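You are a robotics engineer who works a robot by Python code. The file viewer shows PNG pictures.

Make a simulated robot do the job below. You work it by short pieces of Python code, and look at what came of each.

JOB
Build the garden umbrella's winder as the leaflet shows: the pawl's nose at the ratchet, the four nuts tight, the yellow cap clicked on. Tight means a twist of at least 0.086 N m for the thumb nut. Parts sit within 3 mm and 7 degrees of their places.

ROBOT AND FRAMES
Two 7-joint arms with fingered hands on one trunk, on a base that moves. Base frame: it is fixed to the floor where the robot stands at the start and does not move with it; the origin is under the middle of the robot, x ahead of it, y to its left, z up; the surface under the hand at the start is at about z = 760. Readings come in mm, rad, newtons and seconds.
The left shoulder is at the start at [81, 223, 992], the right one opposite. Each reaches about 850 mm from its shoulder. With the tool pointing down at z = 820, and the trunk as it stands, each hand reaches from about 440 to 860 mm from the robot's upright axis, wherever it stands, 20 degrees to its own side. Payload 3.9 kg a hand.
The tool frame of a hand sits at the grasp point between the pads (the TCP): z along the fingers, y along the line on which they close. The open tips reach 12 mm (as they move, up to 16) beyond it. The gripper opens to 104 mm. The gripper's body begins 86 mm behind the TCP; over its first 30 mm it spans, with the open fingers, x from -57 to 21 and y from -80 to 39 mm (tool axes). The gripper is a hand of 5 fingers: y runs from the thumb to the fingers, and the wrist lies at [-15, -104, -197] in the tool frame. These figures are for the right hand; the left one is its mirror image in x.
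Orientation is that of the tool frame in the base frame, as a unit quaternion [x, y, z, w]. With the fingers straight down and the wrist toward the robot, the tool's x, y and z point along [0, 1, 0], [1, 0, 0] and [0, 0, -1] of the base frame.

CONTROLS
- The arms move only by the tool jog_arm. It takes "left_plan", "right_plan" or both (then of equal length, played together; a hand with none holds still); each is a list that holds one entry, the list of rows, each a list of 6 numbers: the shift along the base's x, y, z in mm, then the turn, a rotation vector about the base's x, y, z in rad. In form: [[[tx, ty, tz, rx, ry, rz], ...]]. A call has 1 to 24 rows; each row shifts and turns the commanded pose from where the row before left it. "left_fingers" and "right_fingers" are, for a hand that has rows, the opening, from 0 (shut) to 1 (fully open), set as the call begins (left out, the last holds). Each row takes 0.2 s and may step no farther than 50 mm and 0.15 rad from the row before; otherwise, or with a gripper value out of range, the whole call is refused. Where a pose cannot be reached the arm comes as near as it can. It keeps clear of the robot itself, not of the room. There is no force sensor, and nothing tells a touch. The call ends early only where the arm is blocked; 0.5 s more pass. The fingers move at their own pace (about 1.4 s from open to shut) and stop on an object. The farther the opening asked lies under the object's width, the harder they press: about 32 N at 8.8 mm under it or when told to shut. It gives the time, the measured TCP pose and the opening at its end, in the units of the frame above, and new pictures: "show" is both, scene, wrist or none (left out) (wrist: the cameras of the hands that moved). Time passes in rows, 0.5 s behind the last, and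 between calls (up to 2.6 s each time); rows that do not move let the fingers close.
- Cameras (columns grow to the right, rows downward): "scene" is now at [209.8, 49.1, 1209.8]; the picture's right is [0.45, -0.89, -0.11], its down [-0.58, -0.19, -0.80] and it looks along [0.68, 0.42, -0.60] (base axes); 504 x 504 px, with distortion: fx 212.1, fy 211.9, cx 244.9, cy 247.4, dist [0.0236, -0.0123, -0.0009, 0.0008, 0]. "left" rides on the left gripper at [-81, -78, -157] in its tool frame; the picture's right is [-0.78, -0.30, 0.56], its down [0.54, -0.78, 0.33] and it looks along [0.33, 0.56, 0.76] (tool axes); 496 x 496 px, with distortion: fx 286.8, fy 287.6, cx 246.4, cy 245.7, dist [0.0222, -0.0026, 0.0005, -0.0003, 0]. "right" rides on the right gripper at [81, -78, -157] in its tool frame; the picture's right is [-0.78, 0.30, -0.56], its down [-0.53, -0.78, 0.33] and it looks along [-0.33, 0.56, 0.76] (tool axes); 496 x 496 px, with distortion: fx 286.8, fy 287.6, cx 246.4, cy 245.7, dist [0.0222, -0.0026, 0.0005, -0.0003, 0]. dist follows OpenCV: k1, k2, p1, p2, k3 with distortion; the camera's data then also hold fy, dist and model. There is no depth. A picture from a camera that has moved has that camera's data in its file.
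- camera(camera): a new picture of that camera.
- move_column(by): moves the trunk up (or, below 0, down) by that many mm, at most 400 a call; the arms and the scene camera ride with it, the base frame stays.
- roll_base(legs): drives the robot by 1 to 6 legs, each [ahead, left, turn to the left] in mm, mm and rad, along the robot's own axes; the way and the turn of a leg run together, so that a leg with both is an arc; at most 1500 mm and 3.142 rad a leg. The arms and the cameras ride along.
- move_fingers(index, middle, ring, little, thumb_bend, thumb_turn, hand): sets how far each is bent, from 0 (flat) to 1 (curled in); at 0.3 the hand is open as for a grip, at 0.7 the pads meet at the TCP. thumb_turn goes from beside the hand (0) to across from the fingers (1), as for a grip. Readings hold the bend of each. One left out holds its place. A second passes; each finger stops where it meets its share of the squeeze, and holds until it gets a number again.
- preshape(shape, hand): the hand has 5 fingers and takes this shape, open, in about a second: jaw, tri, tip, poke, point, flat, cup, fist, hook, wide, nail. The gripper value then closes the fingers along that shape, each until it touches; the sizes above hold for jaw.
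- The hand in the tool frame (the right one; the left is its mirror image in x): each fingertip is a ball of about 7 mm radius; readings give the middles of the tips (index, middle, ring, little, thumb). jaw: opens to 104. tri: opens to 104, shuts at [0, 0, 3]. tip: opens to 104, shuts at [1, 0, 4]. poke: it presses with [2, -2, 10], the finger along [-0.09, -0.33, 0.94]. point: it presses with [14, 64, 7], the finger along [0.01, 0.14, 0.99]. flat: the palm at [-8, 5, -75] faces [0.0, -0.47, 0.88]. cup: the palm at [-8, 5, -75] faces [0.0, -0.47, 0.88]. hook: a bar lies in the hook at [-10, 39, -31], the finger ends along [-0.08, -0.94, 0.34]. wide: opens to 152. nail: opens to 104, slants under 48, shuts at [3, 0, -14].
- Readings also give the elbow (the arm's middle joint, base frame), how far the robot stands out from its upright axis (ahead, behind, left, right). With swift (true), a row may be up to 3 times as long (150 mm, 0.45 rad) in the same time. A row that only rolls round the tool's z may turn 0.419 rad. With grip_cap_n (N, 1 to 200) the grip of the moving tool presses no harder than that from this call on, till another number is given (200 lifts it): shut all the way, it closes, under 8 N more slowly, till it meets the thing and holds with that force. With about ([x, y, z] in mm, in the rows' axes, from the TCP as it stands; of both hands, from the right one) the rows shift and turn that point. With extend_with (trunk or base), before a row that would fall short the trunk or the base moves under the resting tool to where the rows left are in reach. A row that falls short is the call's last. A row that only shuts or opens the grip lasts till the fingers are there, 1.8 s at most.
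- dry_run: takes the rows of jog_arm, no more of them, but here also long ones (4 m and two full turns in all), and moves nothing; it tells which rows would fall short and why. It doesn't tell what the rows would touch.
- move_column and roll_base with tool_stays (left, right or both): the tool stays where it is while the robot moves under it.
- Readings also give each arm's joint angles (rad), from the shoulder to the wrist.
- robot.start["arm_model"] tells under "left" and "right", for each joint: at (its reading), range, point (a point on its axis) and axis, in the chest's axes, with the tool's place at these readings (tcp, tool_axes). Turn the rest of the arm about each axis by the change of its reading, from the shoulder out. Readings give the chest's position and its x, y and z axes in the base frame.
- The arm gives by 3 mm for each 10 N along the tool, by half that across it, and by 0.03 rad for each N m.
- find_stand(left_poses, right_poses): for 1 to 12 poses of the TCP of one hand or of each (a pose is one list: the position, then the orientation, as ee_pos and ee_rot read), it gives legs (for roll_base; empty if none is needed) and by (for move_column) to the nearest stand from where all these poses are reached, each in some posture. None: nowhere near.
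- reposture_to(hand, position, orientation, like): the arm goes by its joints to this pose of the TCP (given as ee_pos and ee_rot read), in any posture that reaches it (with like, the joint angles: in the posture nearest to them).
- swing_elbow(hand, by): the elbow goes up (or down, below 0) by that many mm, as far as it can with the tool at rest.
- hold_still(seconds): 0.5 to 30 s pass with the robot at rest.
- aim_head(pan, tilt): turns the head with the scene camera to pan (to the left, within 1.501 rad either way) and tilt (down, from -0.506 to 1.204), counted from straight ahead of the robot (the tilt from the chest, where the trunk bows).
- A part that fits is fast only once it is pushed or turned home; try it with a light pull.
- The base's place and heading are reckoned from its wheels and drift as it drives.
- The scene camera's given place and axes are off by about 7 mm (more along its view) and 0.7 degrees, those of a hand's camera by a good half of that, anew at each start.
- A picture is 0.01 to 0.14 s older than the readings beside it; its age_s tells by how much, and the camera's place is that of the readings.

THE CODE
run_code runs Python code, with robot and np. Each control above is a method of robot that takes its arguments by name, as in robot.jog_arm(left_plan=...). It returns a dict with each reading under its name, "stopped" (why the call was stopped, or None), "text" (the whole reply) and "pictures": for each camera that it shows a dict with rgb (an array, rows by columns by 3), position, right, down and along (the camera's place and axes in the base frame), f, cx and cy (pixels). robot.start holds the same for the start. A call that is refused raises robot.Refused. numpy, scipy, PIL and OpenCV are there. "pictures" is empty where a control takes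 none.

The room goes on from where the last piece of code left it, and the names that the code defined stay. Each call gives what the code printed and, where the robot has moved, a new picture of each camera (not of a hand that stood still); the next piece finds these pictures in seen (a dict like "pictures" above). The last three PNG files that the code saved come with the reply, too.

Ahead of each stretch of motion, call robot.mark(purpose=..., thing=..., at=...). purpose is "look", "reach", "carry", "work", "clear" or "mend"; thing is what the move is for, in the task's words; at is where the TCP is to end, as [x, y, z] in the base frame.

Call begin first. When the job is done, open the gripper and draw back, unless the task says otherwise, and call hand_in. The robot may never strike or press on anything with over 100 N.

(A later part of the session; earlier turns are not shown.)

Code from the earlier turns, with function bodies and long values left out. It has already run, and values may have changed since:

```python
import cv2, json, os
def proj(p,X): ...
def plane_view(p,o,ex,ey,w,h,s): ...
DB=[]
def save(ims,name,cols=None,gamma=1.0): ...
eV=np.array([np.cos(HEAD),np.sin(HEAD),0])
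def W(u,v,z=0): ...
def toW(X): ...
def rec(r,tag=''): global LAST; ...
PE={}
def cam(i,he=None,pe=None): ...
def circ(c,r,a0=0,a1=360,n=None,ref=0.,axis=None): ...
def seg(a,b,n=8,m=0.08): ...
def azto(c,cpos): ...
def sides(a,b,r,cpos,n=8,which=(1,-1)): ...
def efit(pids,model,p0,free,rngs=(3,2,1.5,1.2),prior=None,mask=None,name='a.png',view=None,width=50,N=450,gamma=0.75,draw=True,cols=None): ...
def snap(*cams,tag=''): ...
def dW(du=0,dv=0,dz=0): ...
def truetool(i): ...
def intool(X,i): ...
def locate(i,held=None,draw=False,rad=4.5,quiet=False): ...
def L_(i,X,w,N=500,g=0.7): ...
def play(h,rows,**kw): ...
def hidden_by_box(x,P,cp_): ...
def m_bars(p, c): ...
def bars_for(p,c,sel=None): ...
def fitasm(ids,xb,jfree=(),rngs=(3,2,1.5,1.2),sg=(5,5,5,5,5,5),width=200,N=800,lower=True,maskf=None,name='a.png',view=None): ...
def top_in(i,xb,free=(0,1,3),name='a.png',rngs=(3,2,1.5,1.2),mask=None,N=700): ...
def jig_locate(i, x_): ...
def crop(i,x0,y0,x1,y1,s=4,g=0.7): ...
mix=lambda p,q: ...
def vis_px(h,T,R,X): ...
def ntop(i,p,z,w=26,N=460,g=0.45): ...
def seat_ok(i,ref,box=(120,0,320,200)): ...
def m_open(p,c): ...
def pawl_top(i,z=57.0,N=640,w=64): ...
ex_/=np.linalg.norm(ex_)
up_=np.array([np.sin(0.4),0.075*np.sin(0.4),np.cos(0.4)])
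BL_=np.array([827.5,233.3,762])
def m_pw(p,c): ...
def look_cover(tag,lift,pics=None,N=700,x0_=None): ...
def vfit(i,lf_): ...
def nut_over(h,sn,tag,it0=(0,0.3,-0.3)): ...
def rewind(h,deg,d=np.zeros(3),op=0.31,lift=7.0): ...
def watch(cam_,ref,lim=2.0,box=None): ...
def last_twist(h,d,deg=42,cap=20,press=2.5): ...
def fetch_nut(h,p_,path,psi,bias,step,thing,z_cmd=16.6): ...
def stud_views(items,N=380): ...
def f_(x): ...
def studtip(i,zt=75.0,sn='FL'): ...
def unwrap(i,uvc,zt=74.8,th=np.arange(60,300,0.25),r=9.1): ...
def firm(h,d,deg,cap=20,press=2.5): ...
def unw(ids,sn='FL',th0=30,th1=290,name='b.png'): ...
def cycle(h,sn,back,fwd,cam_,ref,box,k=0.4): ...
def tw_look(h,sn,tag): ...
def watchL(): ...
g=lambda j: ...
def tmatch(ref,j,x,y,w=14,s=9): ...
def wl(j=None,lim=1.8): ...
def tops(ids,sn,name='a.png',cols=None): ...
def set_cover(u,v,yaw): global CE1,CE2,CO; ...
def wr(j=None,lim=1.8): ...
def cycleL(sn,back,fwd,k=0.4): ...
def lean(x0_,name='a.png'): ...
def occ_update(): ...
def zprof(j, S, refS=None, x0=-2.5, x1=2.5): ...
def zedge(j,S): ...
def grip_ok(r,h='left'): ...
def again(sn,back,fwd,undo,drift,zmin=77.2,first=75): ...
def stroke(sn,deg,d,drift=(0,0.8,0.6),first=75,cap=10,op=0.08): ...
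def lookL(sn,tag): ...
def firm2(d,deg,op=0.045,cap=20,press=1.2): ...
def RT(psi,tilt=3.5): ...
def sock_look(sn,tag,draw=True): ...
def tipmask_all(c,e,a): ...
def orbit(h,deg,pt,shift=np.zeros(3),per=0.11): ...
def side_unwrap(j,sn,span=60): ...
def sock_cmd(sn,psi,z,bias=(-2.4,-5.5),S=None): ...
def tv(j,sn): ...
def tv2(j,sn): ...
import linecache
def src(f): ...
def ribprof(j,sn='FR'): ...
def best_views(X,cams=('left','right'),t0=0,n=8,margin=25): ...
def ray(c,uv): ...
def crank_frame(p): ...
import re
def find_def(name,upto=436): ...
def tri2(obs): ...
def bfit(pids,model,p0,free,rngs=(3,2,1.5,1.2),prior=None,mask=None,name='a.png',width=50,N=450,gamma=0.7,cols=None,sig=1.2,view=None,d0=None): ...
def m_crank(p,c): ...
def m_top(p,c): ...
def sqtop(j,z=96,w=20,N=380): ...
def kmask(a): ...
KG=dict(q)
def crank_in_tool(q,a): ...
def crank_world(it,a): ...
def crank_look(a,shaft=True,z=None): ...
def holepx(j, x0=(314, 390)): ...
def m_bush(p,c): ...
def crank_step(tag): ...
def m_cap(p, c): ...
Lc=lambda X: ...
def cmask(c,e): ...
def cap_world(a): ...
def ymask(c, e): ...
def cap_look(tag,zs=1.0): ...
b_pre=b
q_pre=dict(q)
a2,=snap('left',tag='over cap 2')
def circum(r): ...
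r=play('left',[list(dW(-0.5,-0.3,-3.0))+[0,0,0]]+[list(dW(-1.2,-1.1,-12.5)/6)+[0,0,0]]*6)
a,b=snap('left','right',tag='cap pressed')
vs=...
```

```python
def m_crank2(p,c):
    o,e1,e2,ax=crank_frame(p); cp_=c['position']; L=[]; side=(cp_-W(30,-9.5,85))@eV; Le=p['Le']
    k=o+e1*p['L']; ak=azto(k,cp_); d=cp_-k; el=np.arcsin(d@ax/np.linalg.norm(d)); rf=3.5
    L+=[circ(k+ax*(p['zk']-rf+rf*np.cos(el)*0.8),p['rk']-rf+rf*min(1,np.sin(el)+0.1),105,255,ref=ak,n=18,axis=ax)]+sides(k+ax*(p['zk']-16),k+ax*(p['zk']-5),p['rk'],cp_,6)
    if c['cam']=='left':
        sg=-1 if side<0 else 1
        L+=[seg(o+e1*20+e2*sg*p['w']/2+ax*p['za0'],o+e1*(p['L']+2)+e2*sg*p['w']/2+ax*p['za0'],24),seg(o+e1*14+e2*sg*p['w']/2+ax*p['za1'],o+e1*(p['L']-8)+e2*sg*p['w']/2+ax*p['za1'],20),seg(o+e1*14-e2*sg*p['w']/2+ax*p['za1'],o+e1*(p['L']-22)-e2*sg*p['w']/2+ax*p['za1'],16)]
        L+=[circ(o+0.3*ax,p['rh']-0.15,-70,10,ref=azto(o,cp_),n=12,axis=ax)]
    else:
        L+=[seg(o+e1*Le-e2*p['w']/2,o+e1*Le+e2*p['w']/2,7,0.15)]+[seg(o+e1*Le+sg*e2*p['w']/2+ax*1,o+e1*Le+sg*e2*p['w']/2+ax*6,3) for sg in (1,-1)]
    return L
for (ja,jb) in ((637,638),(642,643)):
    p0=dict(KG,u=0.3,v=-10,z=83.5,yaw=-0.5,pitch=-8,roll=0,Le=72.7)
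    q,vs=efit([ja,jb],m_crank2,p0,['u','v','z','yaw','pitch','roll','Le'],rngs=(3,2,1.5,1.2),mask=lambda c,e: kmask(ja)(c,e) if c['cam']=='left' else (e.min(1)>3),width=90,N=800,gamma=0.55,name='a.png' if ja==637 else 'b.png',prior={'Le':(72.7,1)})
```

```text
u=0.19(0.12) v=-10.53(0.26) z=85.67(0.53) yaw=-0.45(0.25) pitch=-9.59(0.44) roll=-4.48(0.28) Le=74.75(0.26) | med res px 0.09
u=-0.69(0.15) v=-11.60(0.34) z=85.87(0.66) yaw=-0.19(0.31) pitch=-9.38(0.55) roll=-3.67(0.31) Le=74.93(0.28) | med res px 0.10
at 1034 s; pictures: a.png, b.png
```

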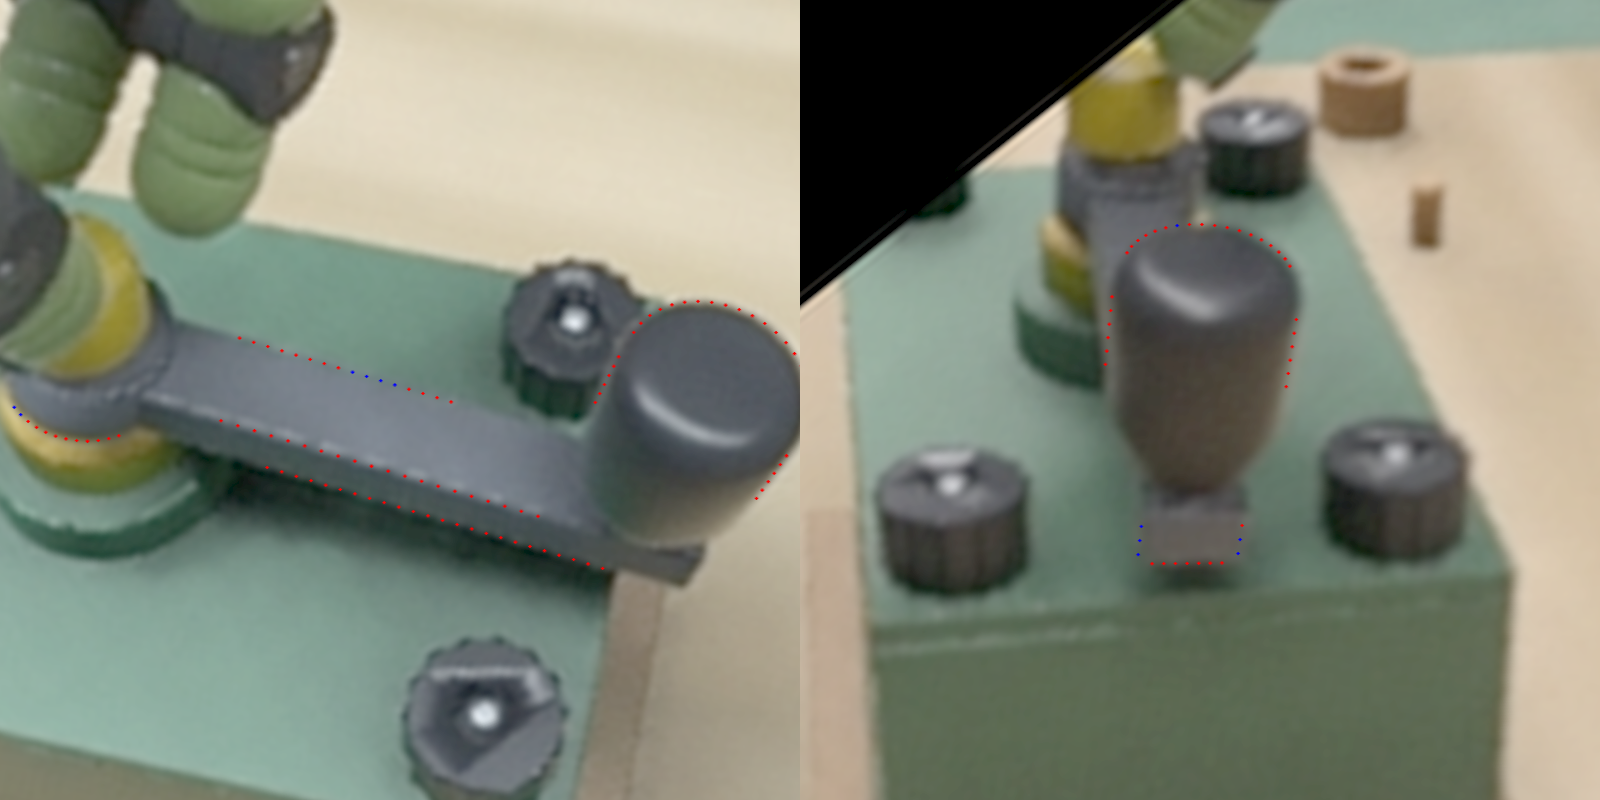

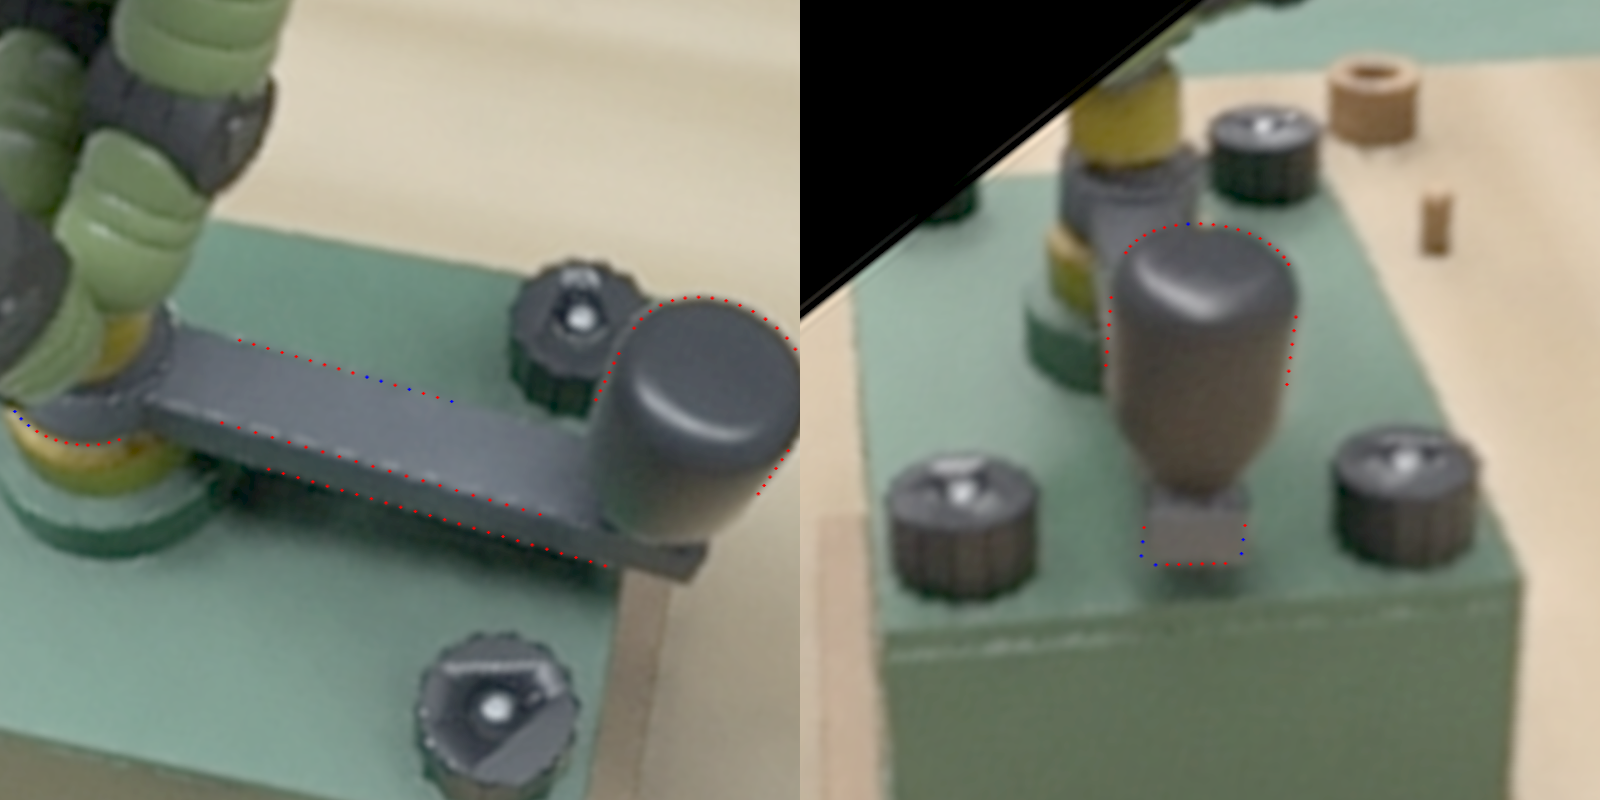

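```python
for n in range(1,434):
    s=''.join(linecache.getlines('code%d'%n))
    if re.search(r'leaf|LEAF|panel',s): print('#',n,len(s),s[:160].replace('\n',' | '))
src(plane_view)
```

```text
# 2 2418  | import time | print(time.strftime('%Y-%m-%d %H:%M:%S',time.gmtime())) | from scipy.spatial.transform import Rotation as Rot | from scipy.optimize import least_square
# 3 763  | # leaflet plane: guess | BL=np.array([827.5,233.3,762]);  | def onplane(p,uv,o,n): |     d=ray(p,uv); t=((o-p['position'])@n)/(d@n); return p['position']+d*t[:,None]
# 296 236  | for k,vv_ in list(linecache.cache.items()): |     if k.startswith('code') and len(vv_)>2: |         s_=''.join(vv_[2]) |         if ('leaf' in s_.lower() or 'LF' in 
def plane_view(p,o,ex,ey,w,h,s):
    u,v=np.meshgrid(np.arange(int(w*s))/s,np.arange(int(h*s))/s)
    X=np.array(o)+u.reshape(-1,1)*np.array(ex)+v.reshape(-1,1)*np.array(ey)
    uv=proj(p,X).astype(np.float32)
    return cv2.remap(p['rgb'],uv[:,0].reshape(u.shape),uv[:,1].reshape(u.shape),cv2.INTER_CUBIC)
at 1034 s; pictures: none, as the robot has not moved
```

```python
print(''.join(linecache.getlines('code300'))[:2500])
LO=BL_+up_*125+ex_*95
def leafview(i,o=None,w=340,h=125,s=4): return plane_view(cam(i),LO if o is None else o,ex_,-up_,w,h,s)
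cands=[]
for X,nm in ((BL_+up_*50+ex_*225,'13'),(BL_+up_*50+ex_*305,'fin')):
    bv=best_views(X,cams=('left','right'),n=40,margin=30); print(nm,toW(X).round(),bv[:25])
save([leafview(i) for i in (4,146,581,470)],'a.png',1)
```

```text
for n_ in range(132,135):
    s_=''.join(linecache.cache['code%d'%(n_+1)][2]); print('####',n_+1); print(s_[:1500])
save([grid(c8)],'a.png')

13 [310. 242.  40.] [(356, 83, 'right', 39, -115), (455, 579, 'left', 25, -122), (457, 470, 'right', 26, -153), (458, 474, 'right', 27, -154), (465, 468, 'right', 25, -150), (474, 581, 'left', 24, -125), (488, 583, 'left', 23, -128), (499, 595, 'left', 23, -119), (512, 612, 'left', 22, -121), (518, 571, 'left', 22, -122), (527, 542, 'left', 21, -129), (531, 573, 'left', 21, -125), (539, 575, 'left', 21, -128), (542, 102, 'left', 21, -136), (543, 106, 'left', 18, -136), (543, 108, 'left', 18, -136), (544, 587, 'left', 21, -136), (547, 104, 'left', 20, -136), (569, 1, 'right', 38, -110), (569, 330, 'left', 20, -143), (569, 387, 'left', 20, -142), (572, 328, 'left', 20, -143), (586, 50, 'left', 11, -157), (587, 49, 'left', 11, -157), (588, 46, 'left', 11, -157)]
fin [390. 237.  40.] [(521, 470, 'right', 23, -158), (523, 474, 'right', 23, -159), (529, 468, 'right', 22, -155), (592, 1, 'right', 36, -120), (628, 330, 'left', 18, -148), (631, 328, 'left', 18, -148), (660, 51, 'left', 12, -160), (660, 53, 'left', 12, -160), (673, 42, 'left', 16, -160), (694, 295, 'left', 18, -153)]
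at 1034 s; pictures: a.png
```

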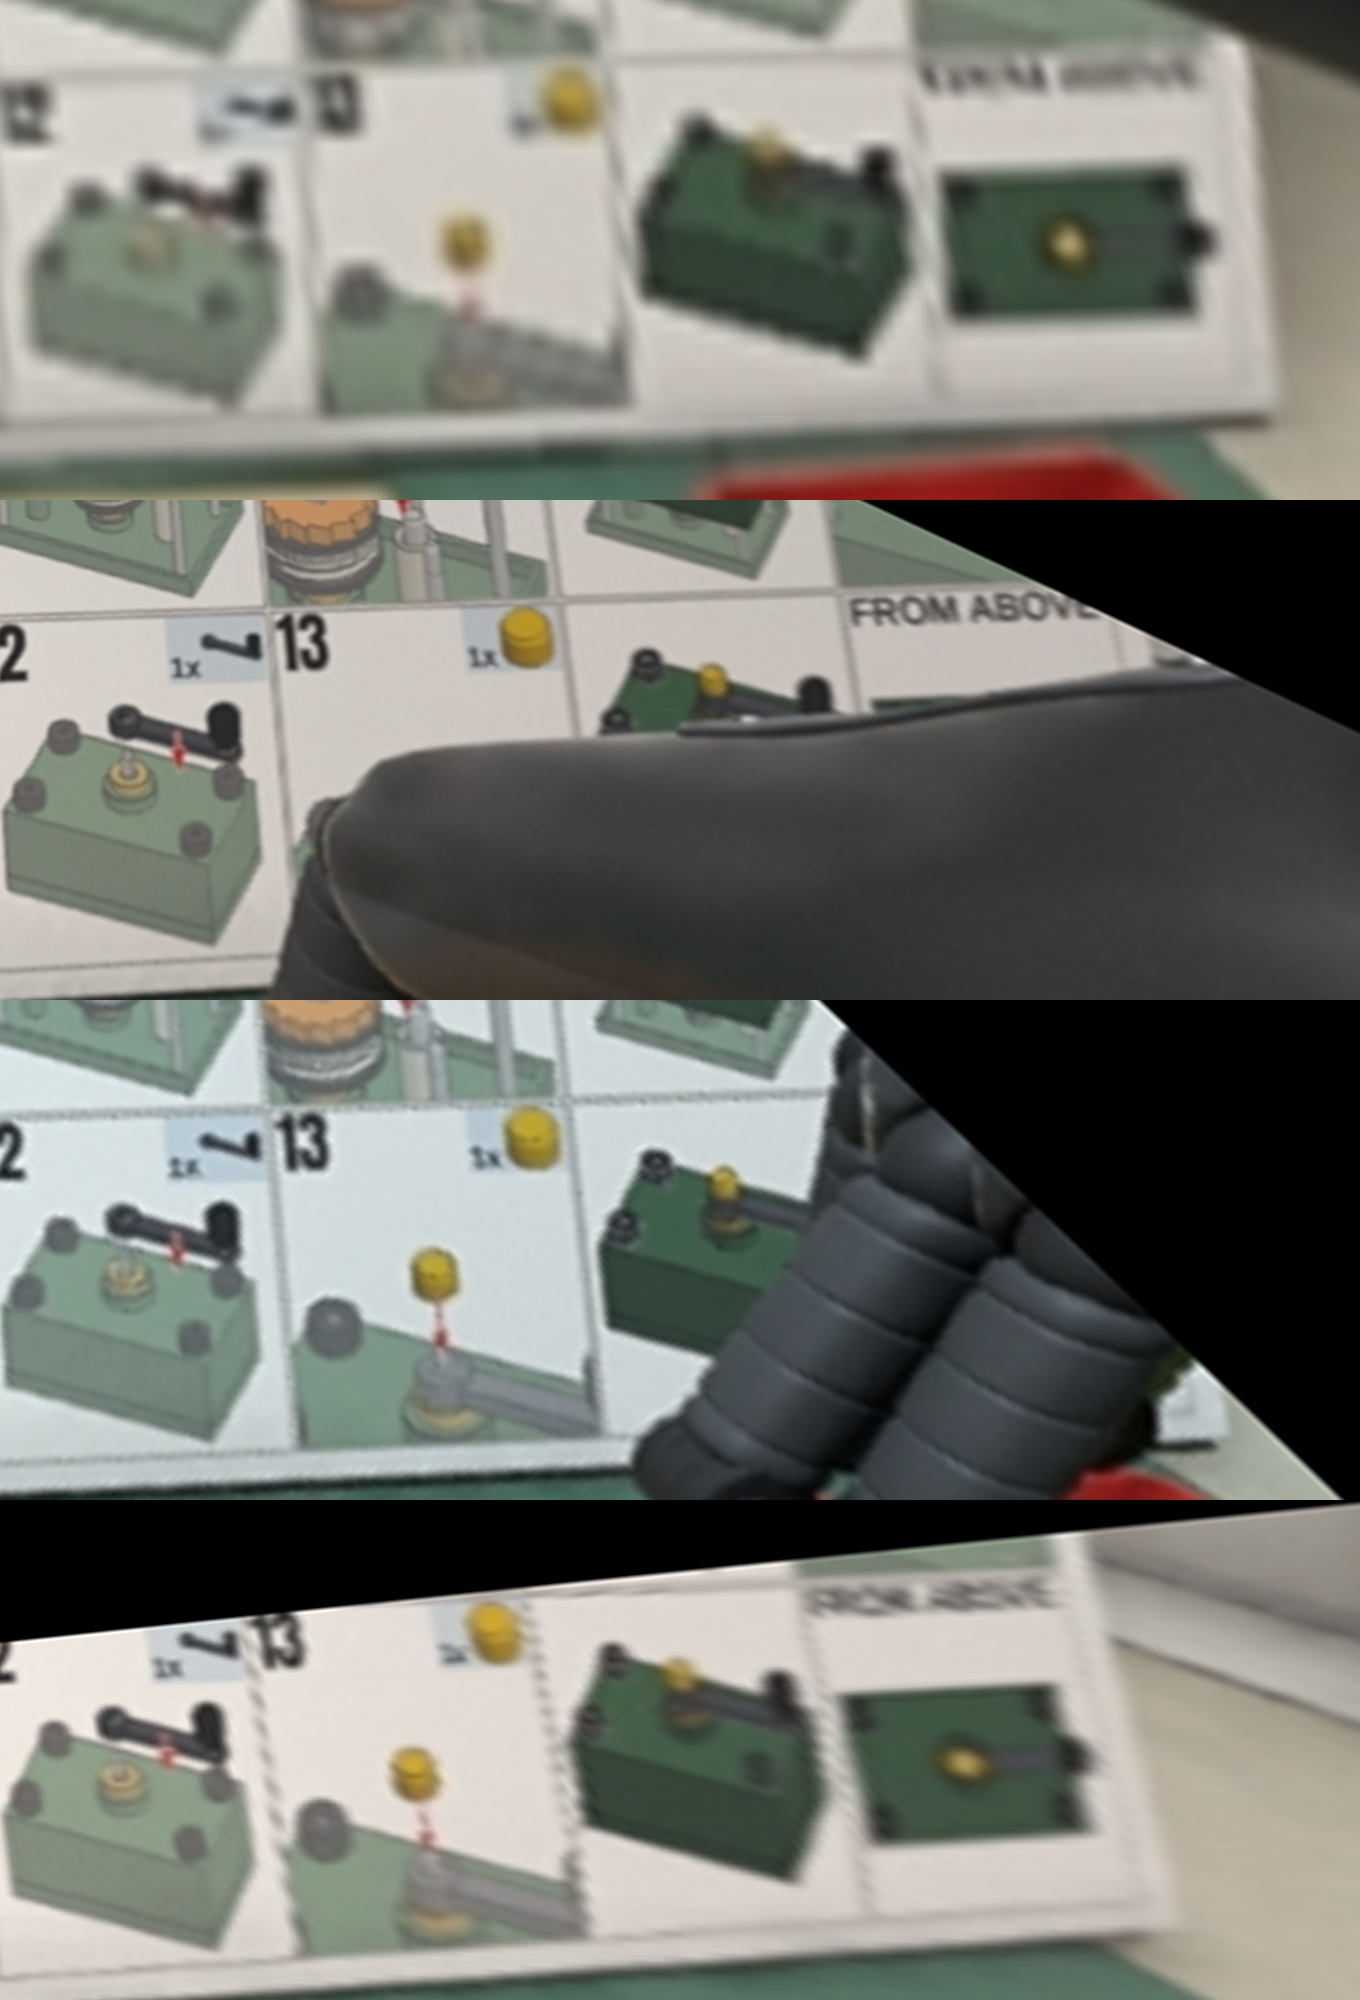

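```python
def lpt(x,y): return LO+ex_*x/4-up_*y/4
X13=lpt(440,390); XF=lpt(720,195)
for X in (X13,XF):
    out=[]
    for p in DB:
        c=cam(p['id']); d=X-c['position']
        if d@c['along']<30: continue
        uv=proj(c,X[None])[0]
        if uv.min()<10 or uv.max()>486 or np.degrees(np.arccos(d@c['along']/np.linalg.norm(d)))>52: continue
        s=np.linalg.norm(proj(c,(X+up_)[None])[0]-uv); s2=np.linalg.norm(proj(c,(X+ex_)[None])[0]-uv); out.append((round(np.sqrt(s*s2),2),p['id']))
    out=sorted(out,reverse=True); print(out[:45])
    ims=[]
    for s,i in out[:40]:
        im=plane_view(cam(i),X-ex_*25+up_*25,ex_,-up_,50,50,4.8).copy(); cv2.putText(im,str(i),(3,18),0,0.6,(255,0,0),2); ims.append(im)
    save(ims,'a.png' if X is X13 else 'b.png',8)
```

```text
[(np.float64(1.29), 291), (np.float64(1.21), 154), (np.float64(1.21), 152), (np.float64(1.21), 150), (np.float64(1.21), 92), (np.float64(1.2), 198), (np.float64(1.2), 196), (np.float64(1.2), 193), (np.float64(1.2), 191), (np.float64(1.2), 189), (np.float64(1.2), 187), (np.float64(1.2), 185), (np.float64(1.2), 116), (np.float64(1.2), 113), (np.float64(1.2), 111), (np.float64(1.2), 109), (np.float64(1.2), 107), (np.float64(1.2), 105), (np.float64(1.2), 103), (np.float64(1.2), 95), (np.float64(1.2), 90), (np.float64(1.2), 88), (np.float64(1.2), 86), (np.float64(1.09), 87), (np.float64(1.04), 493), (np.float64(1.04), 486), (np.float64(1.03), 643), (np.float64(1.03), 641), (np.float64(1.03), 638), (np.float64(1.03), 636), (np.float64(1.03), 634), (np.float64(1.03), 632), (np.float64(1.03), 630), (np.float64(1.03), 626), (np.float64(1.03), 623), (np.float64(1.03), 618), (np.float64(1.03), 607), (np.float64(1.03), 606), (np.float64(1.03), 604), (np.float64(1.03), 602), (np.float64(1.03), 598), (np.float64(1.03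), 584), (np.float64(1.03), 582), (np.float64(1.03), 580), (np.float64(1.03), 566)]
[(np.float64(1.53), 590), (np.float64(1.53), 576), (np.float64(1.53), 566), (np.float64(1.53), 551), (np.float64(1.53), 518), (np.float64(1.52), 611), (np.float64(1.52), 610), (np.float64(1.52), 609), (np.float64(1.52), 592), (np.float64(1.52), 588), (np.float64(1.52), 586), (np.float64(1.52), 574), (np.float64(1.52), 555), (np.float64(1.52), 553), (np.float64(1.52), 547), (np.float64(1.52), 545), (np.float64(1.52), 541), (np.float64(1.52), 539), (np.float64(1.52), 528), (np.float64(1.52), 527), (np.float64(1.52), 523), (np.float64(1.52), 520), (np.float64(1.52), 514), (np.float64(1.51), 572), (np.float64(1.51), 570), (np.float64(1.51), 568), (np.float64(1.51), 564), (np.float64(1.51), 562), (np.float64(1.51), 549), (np.float64(1.51), 543), (np.float64(1.51), 535), (np.float64(1.5), 560), (np.float64(1.25), 52), (np.float64(1.25), 41), (np.float64(1.25), 39), (np.float64(1.25), 37), (np.float64(1.25), 35), (np.float64(1.25), 32), (np.float64(1.25), 30), (np.float64(1.25), 28), (np.float64(1.25), 26), (np.float64(1.25), 22), (np.float64(1.25), 20), (np.float64(1.25), 18), (np.float64(1.25), 16)]
at 1034 s; pictures: a.png, b.png
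```

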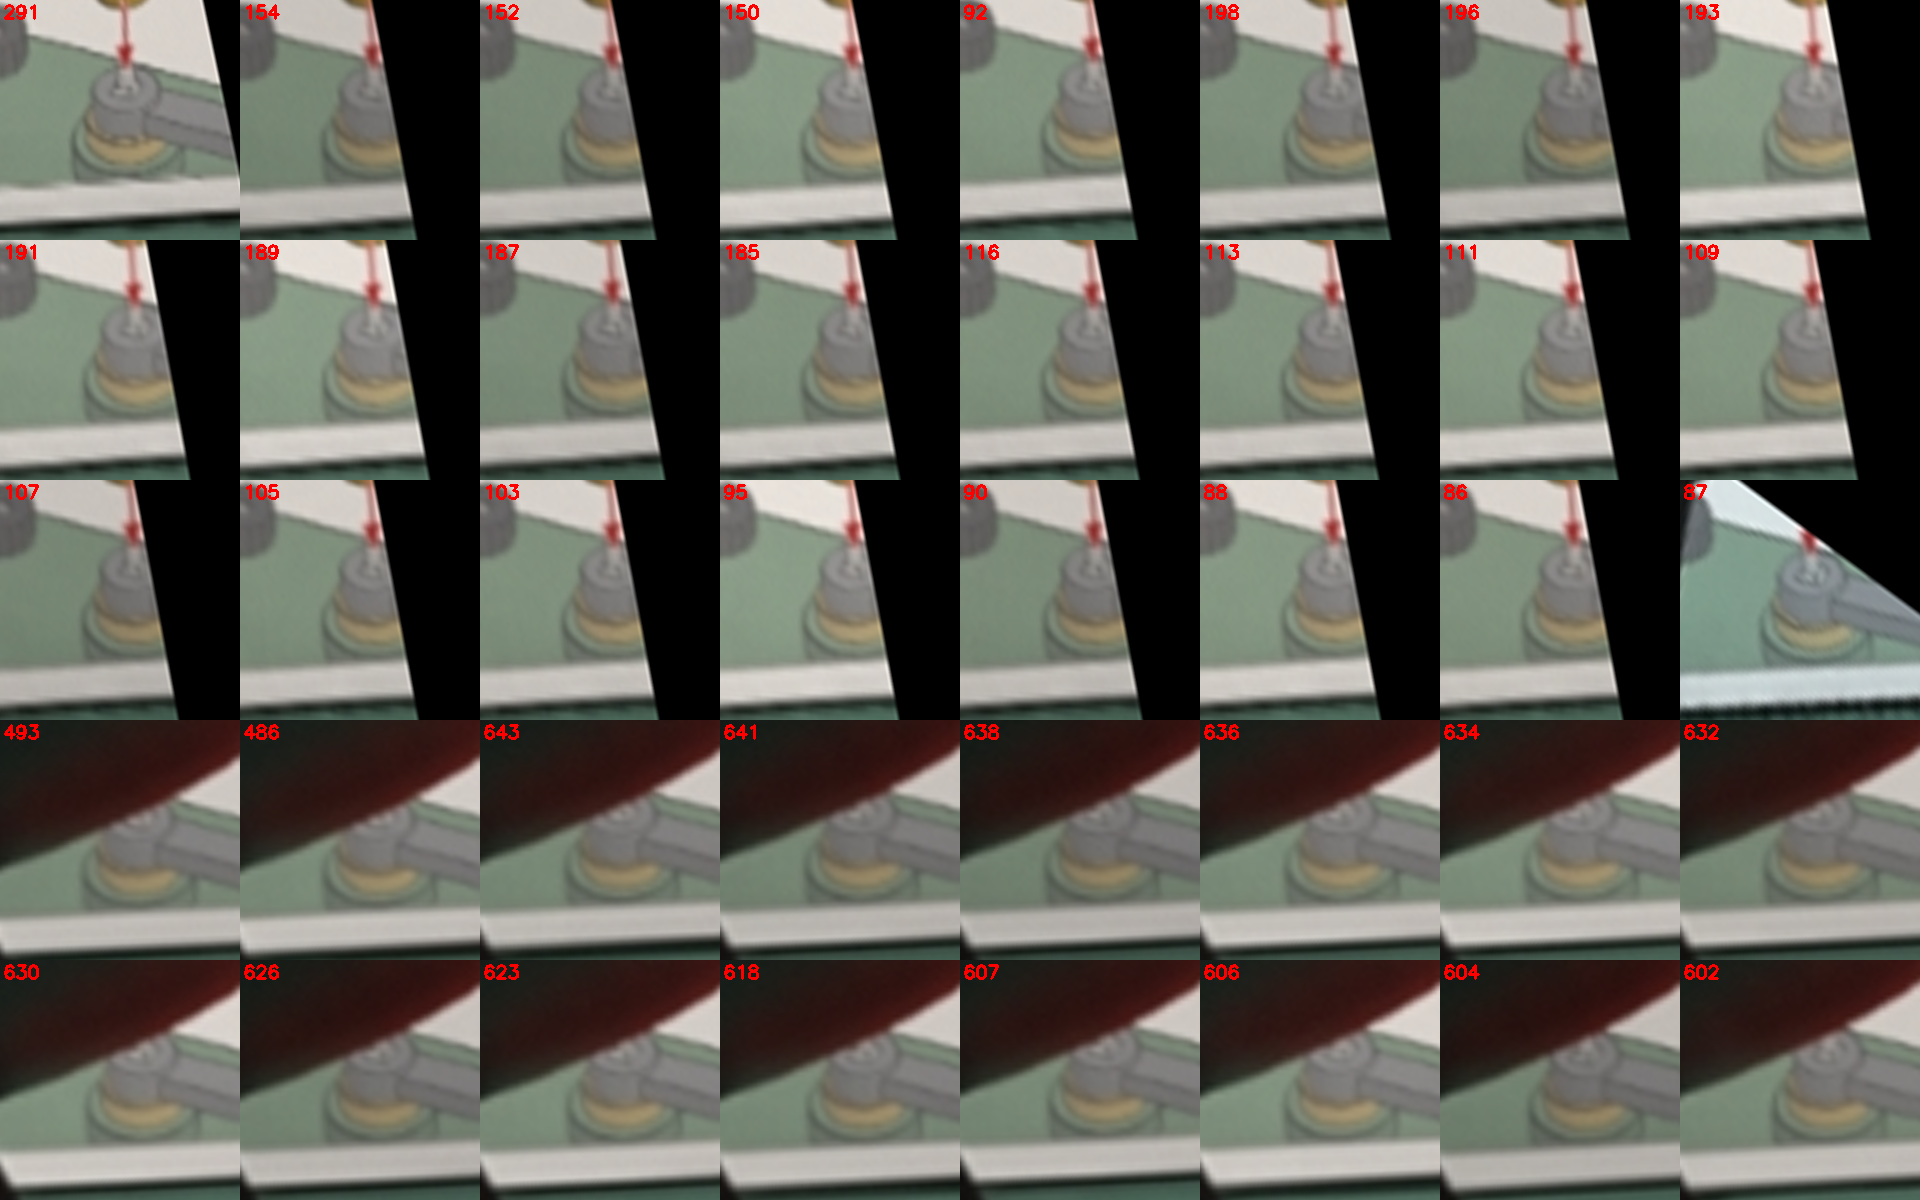

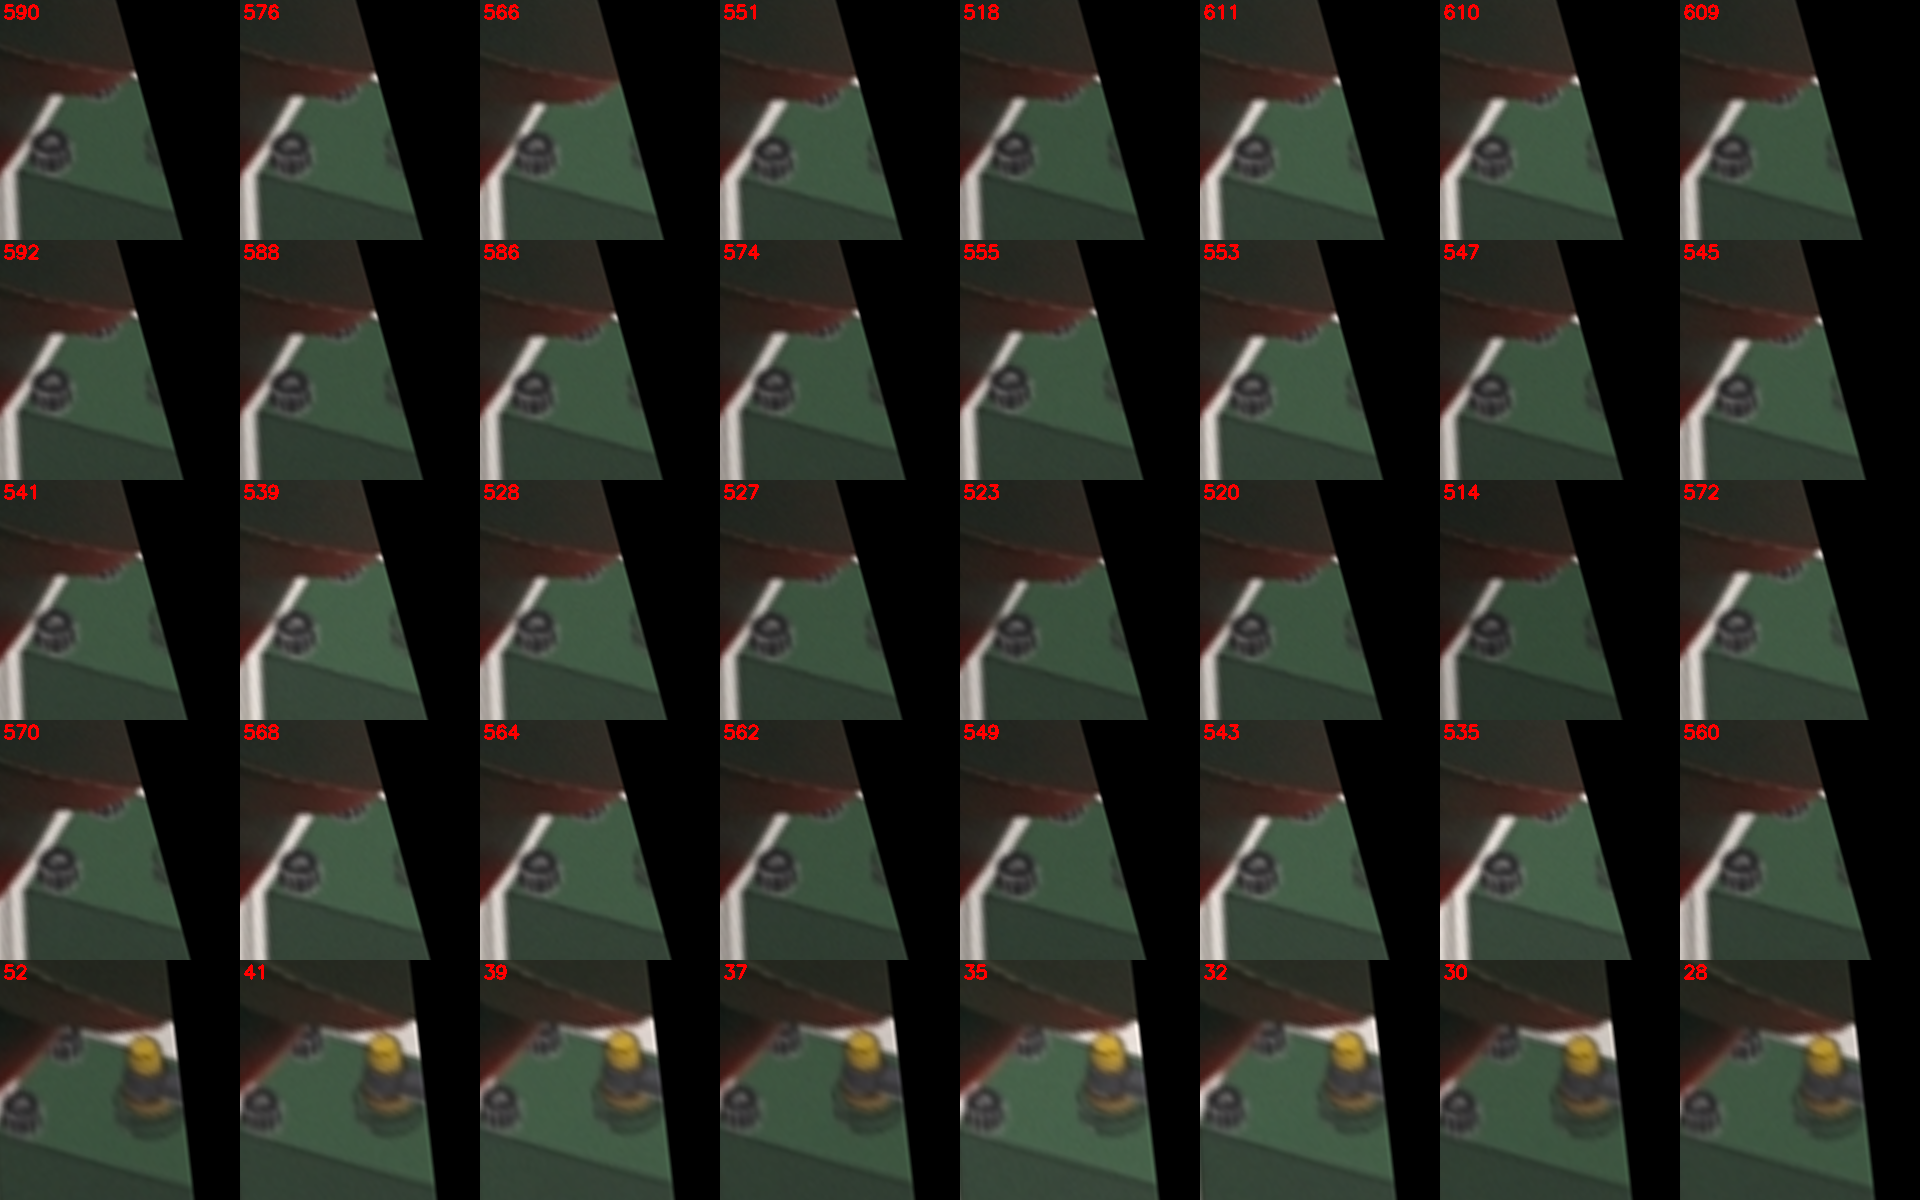

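```python
def stack(ids,X,w=34,s=24,off=(0,0)):
    o=X-ex_*(w/2-off[0])+up_*(w/2-off[1]); ims=[plane_view(cam(i),o,ex_,-up_,w,w,s).astype(np.float32) for i in ids]; ref=ims[0]; acc=0; wt=0
    g=lambda im: cv2.GaussianBlur(np.log(im.mean(2)+15),(0,0),4)
    for im in ims:
        m=cv2.erode(((im.sum(2)>5)&(ref.sum(2)>5)).astype(np.uint8),np.ones((61,61),np.uint8)); M=np.eye(2,3,dtype=np.float32)
        try: _,M=cv2.findTransformECC(g(ref),g(im),M,cv2.MOTION_TRANSLATION,(3,200,1e-6),m,1)
        except Exception as e: continue
        al=cv2.warpAffine(im,M,im.shape[1::-1],flags=cv2.INTER_CUBIC+cv2.WARP_INVERSE_MAP); k=cv2.erode((al.sum(2)>5).astype(np.uint8),np.ones((31,31),np.uint8))[...,None]
        acc=acc+al*k; wt=wt+k
    im=acc/np.maximum(wt,1); im=im+1.3*(im-cv2.GaussianBlur(im,(0,0),14)); return (255*(np.clip(im,0,255)/255)**0.75).astype(np.uint8)
SF=stack([28,30,32,35,37,39,41,52,26,22,20,18,16],XF,off=(4,0))
S13=stack([291],X13,off=(1,0)); S13b=stack([198,196,193,191,189,187,185,154,152,150,92,116,113,111,109,107,105,103,95,90,88,86],X13,off=(2,0))
save([SF,S13],'a.png'); save([S13b,stack([146,144],XF,off=(0,0))],'b.png')
```

```text
at 1034 s; pictures: a.png, b.png
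```

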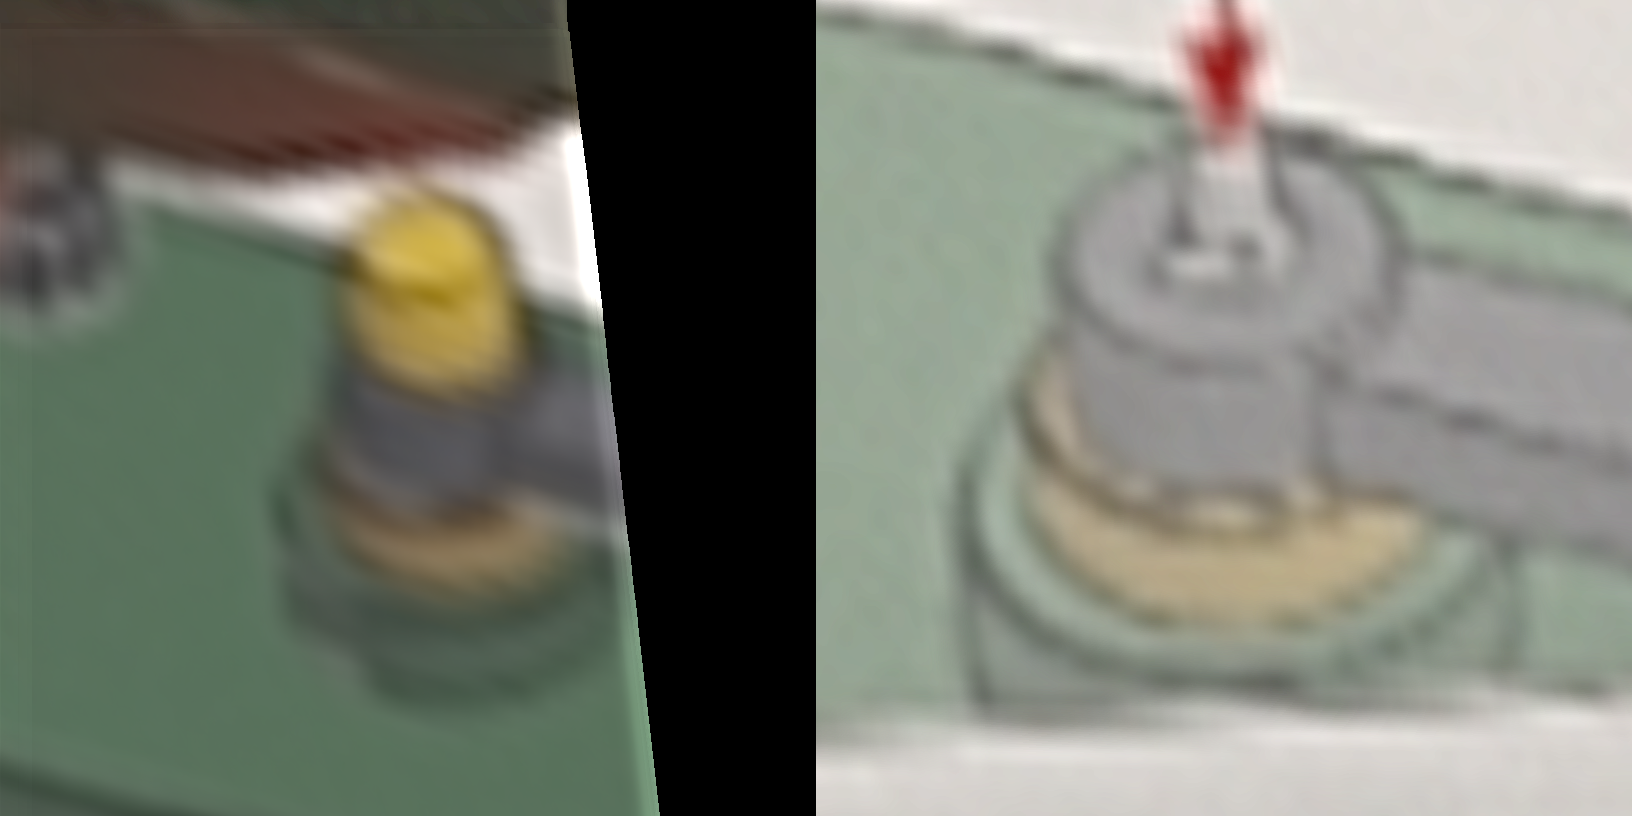

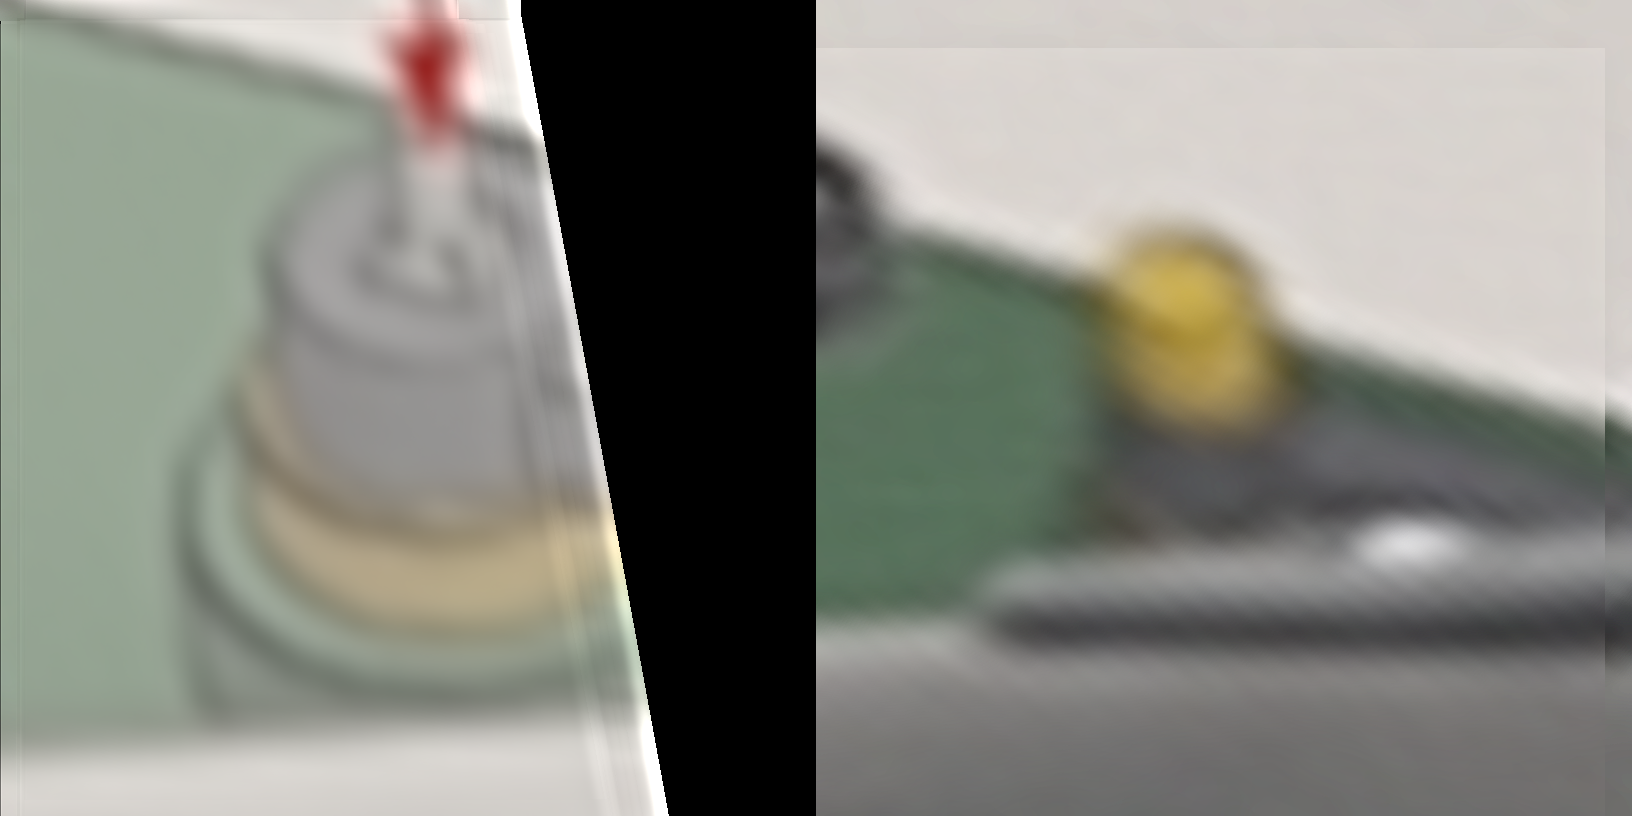

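```python
def stack2(ids,o,w,h,s,sharp=1.0):
    ims=[plane_view(cam(i),o,ex_,-up_,w,h,s).astype(np.float32) for i in ids]; ref=ims[0]; acc=0; wt=0
    g=lambda im: cv2.GaussianBlur(np.log(im.mean(2)+15),(0,0),2)
    for im in ims:
        m=cv2.erode(((im.sum(2)>5)&(ref.sum(2)>5)).astype(np.uint8),np.ones((41,41),np.uint8)); m[:int(0.28*m.shape[0])]=0; m[:,:int(0.15*m.shape[1])]=0; M=np.eye(2,3,dtype=np.float32)
        try: _,M=cv2.findTransformECC(g(ref),g(im),M,cv2.MOTION_TRANSLATION,(3,200,1e-6),m,1)
        except Exception as e: continue
        al=cv2.warpAffine(im,M,im.shape[1::-1],flags=cv2.INTER_CUBIC+cv2.WARP_INVERSE_MAP); k=cv2.erode((al.sum(2)>5).astype(np.uint8),np.ones((15,15),np.uint8))[...,None]
        acc=acc+al*k; wt=wt+k
    im=acc/np.maximum(wt,1); im=im+sharp*(im-cv2.GaussianBlur(im,(0,0),0.6*s)); return (255*(np.clip(im,0,255)/255)**0.65).astype(np.uint8)
OF=XF-ex_*40+up_*25
SF=stack2([28,30,32,35,37,39,41,52,26,22,20,18,16],OF,70,80,15)
save([SF],'a.png')
O12=lpt(-20,190)
S12=stack2([146,144],O12,76,70,15); save([S12],'b.png')
```

```text
at 1034 s; pictures: a.png, b.png
```

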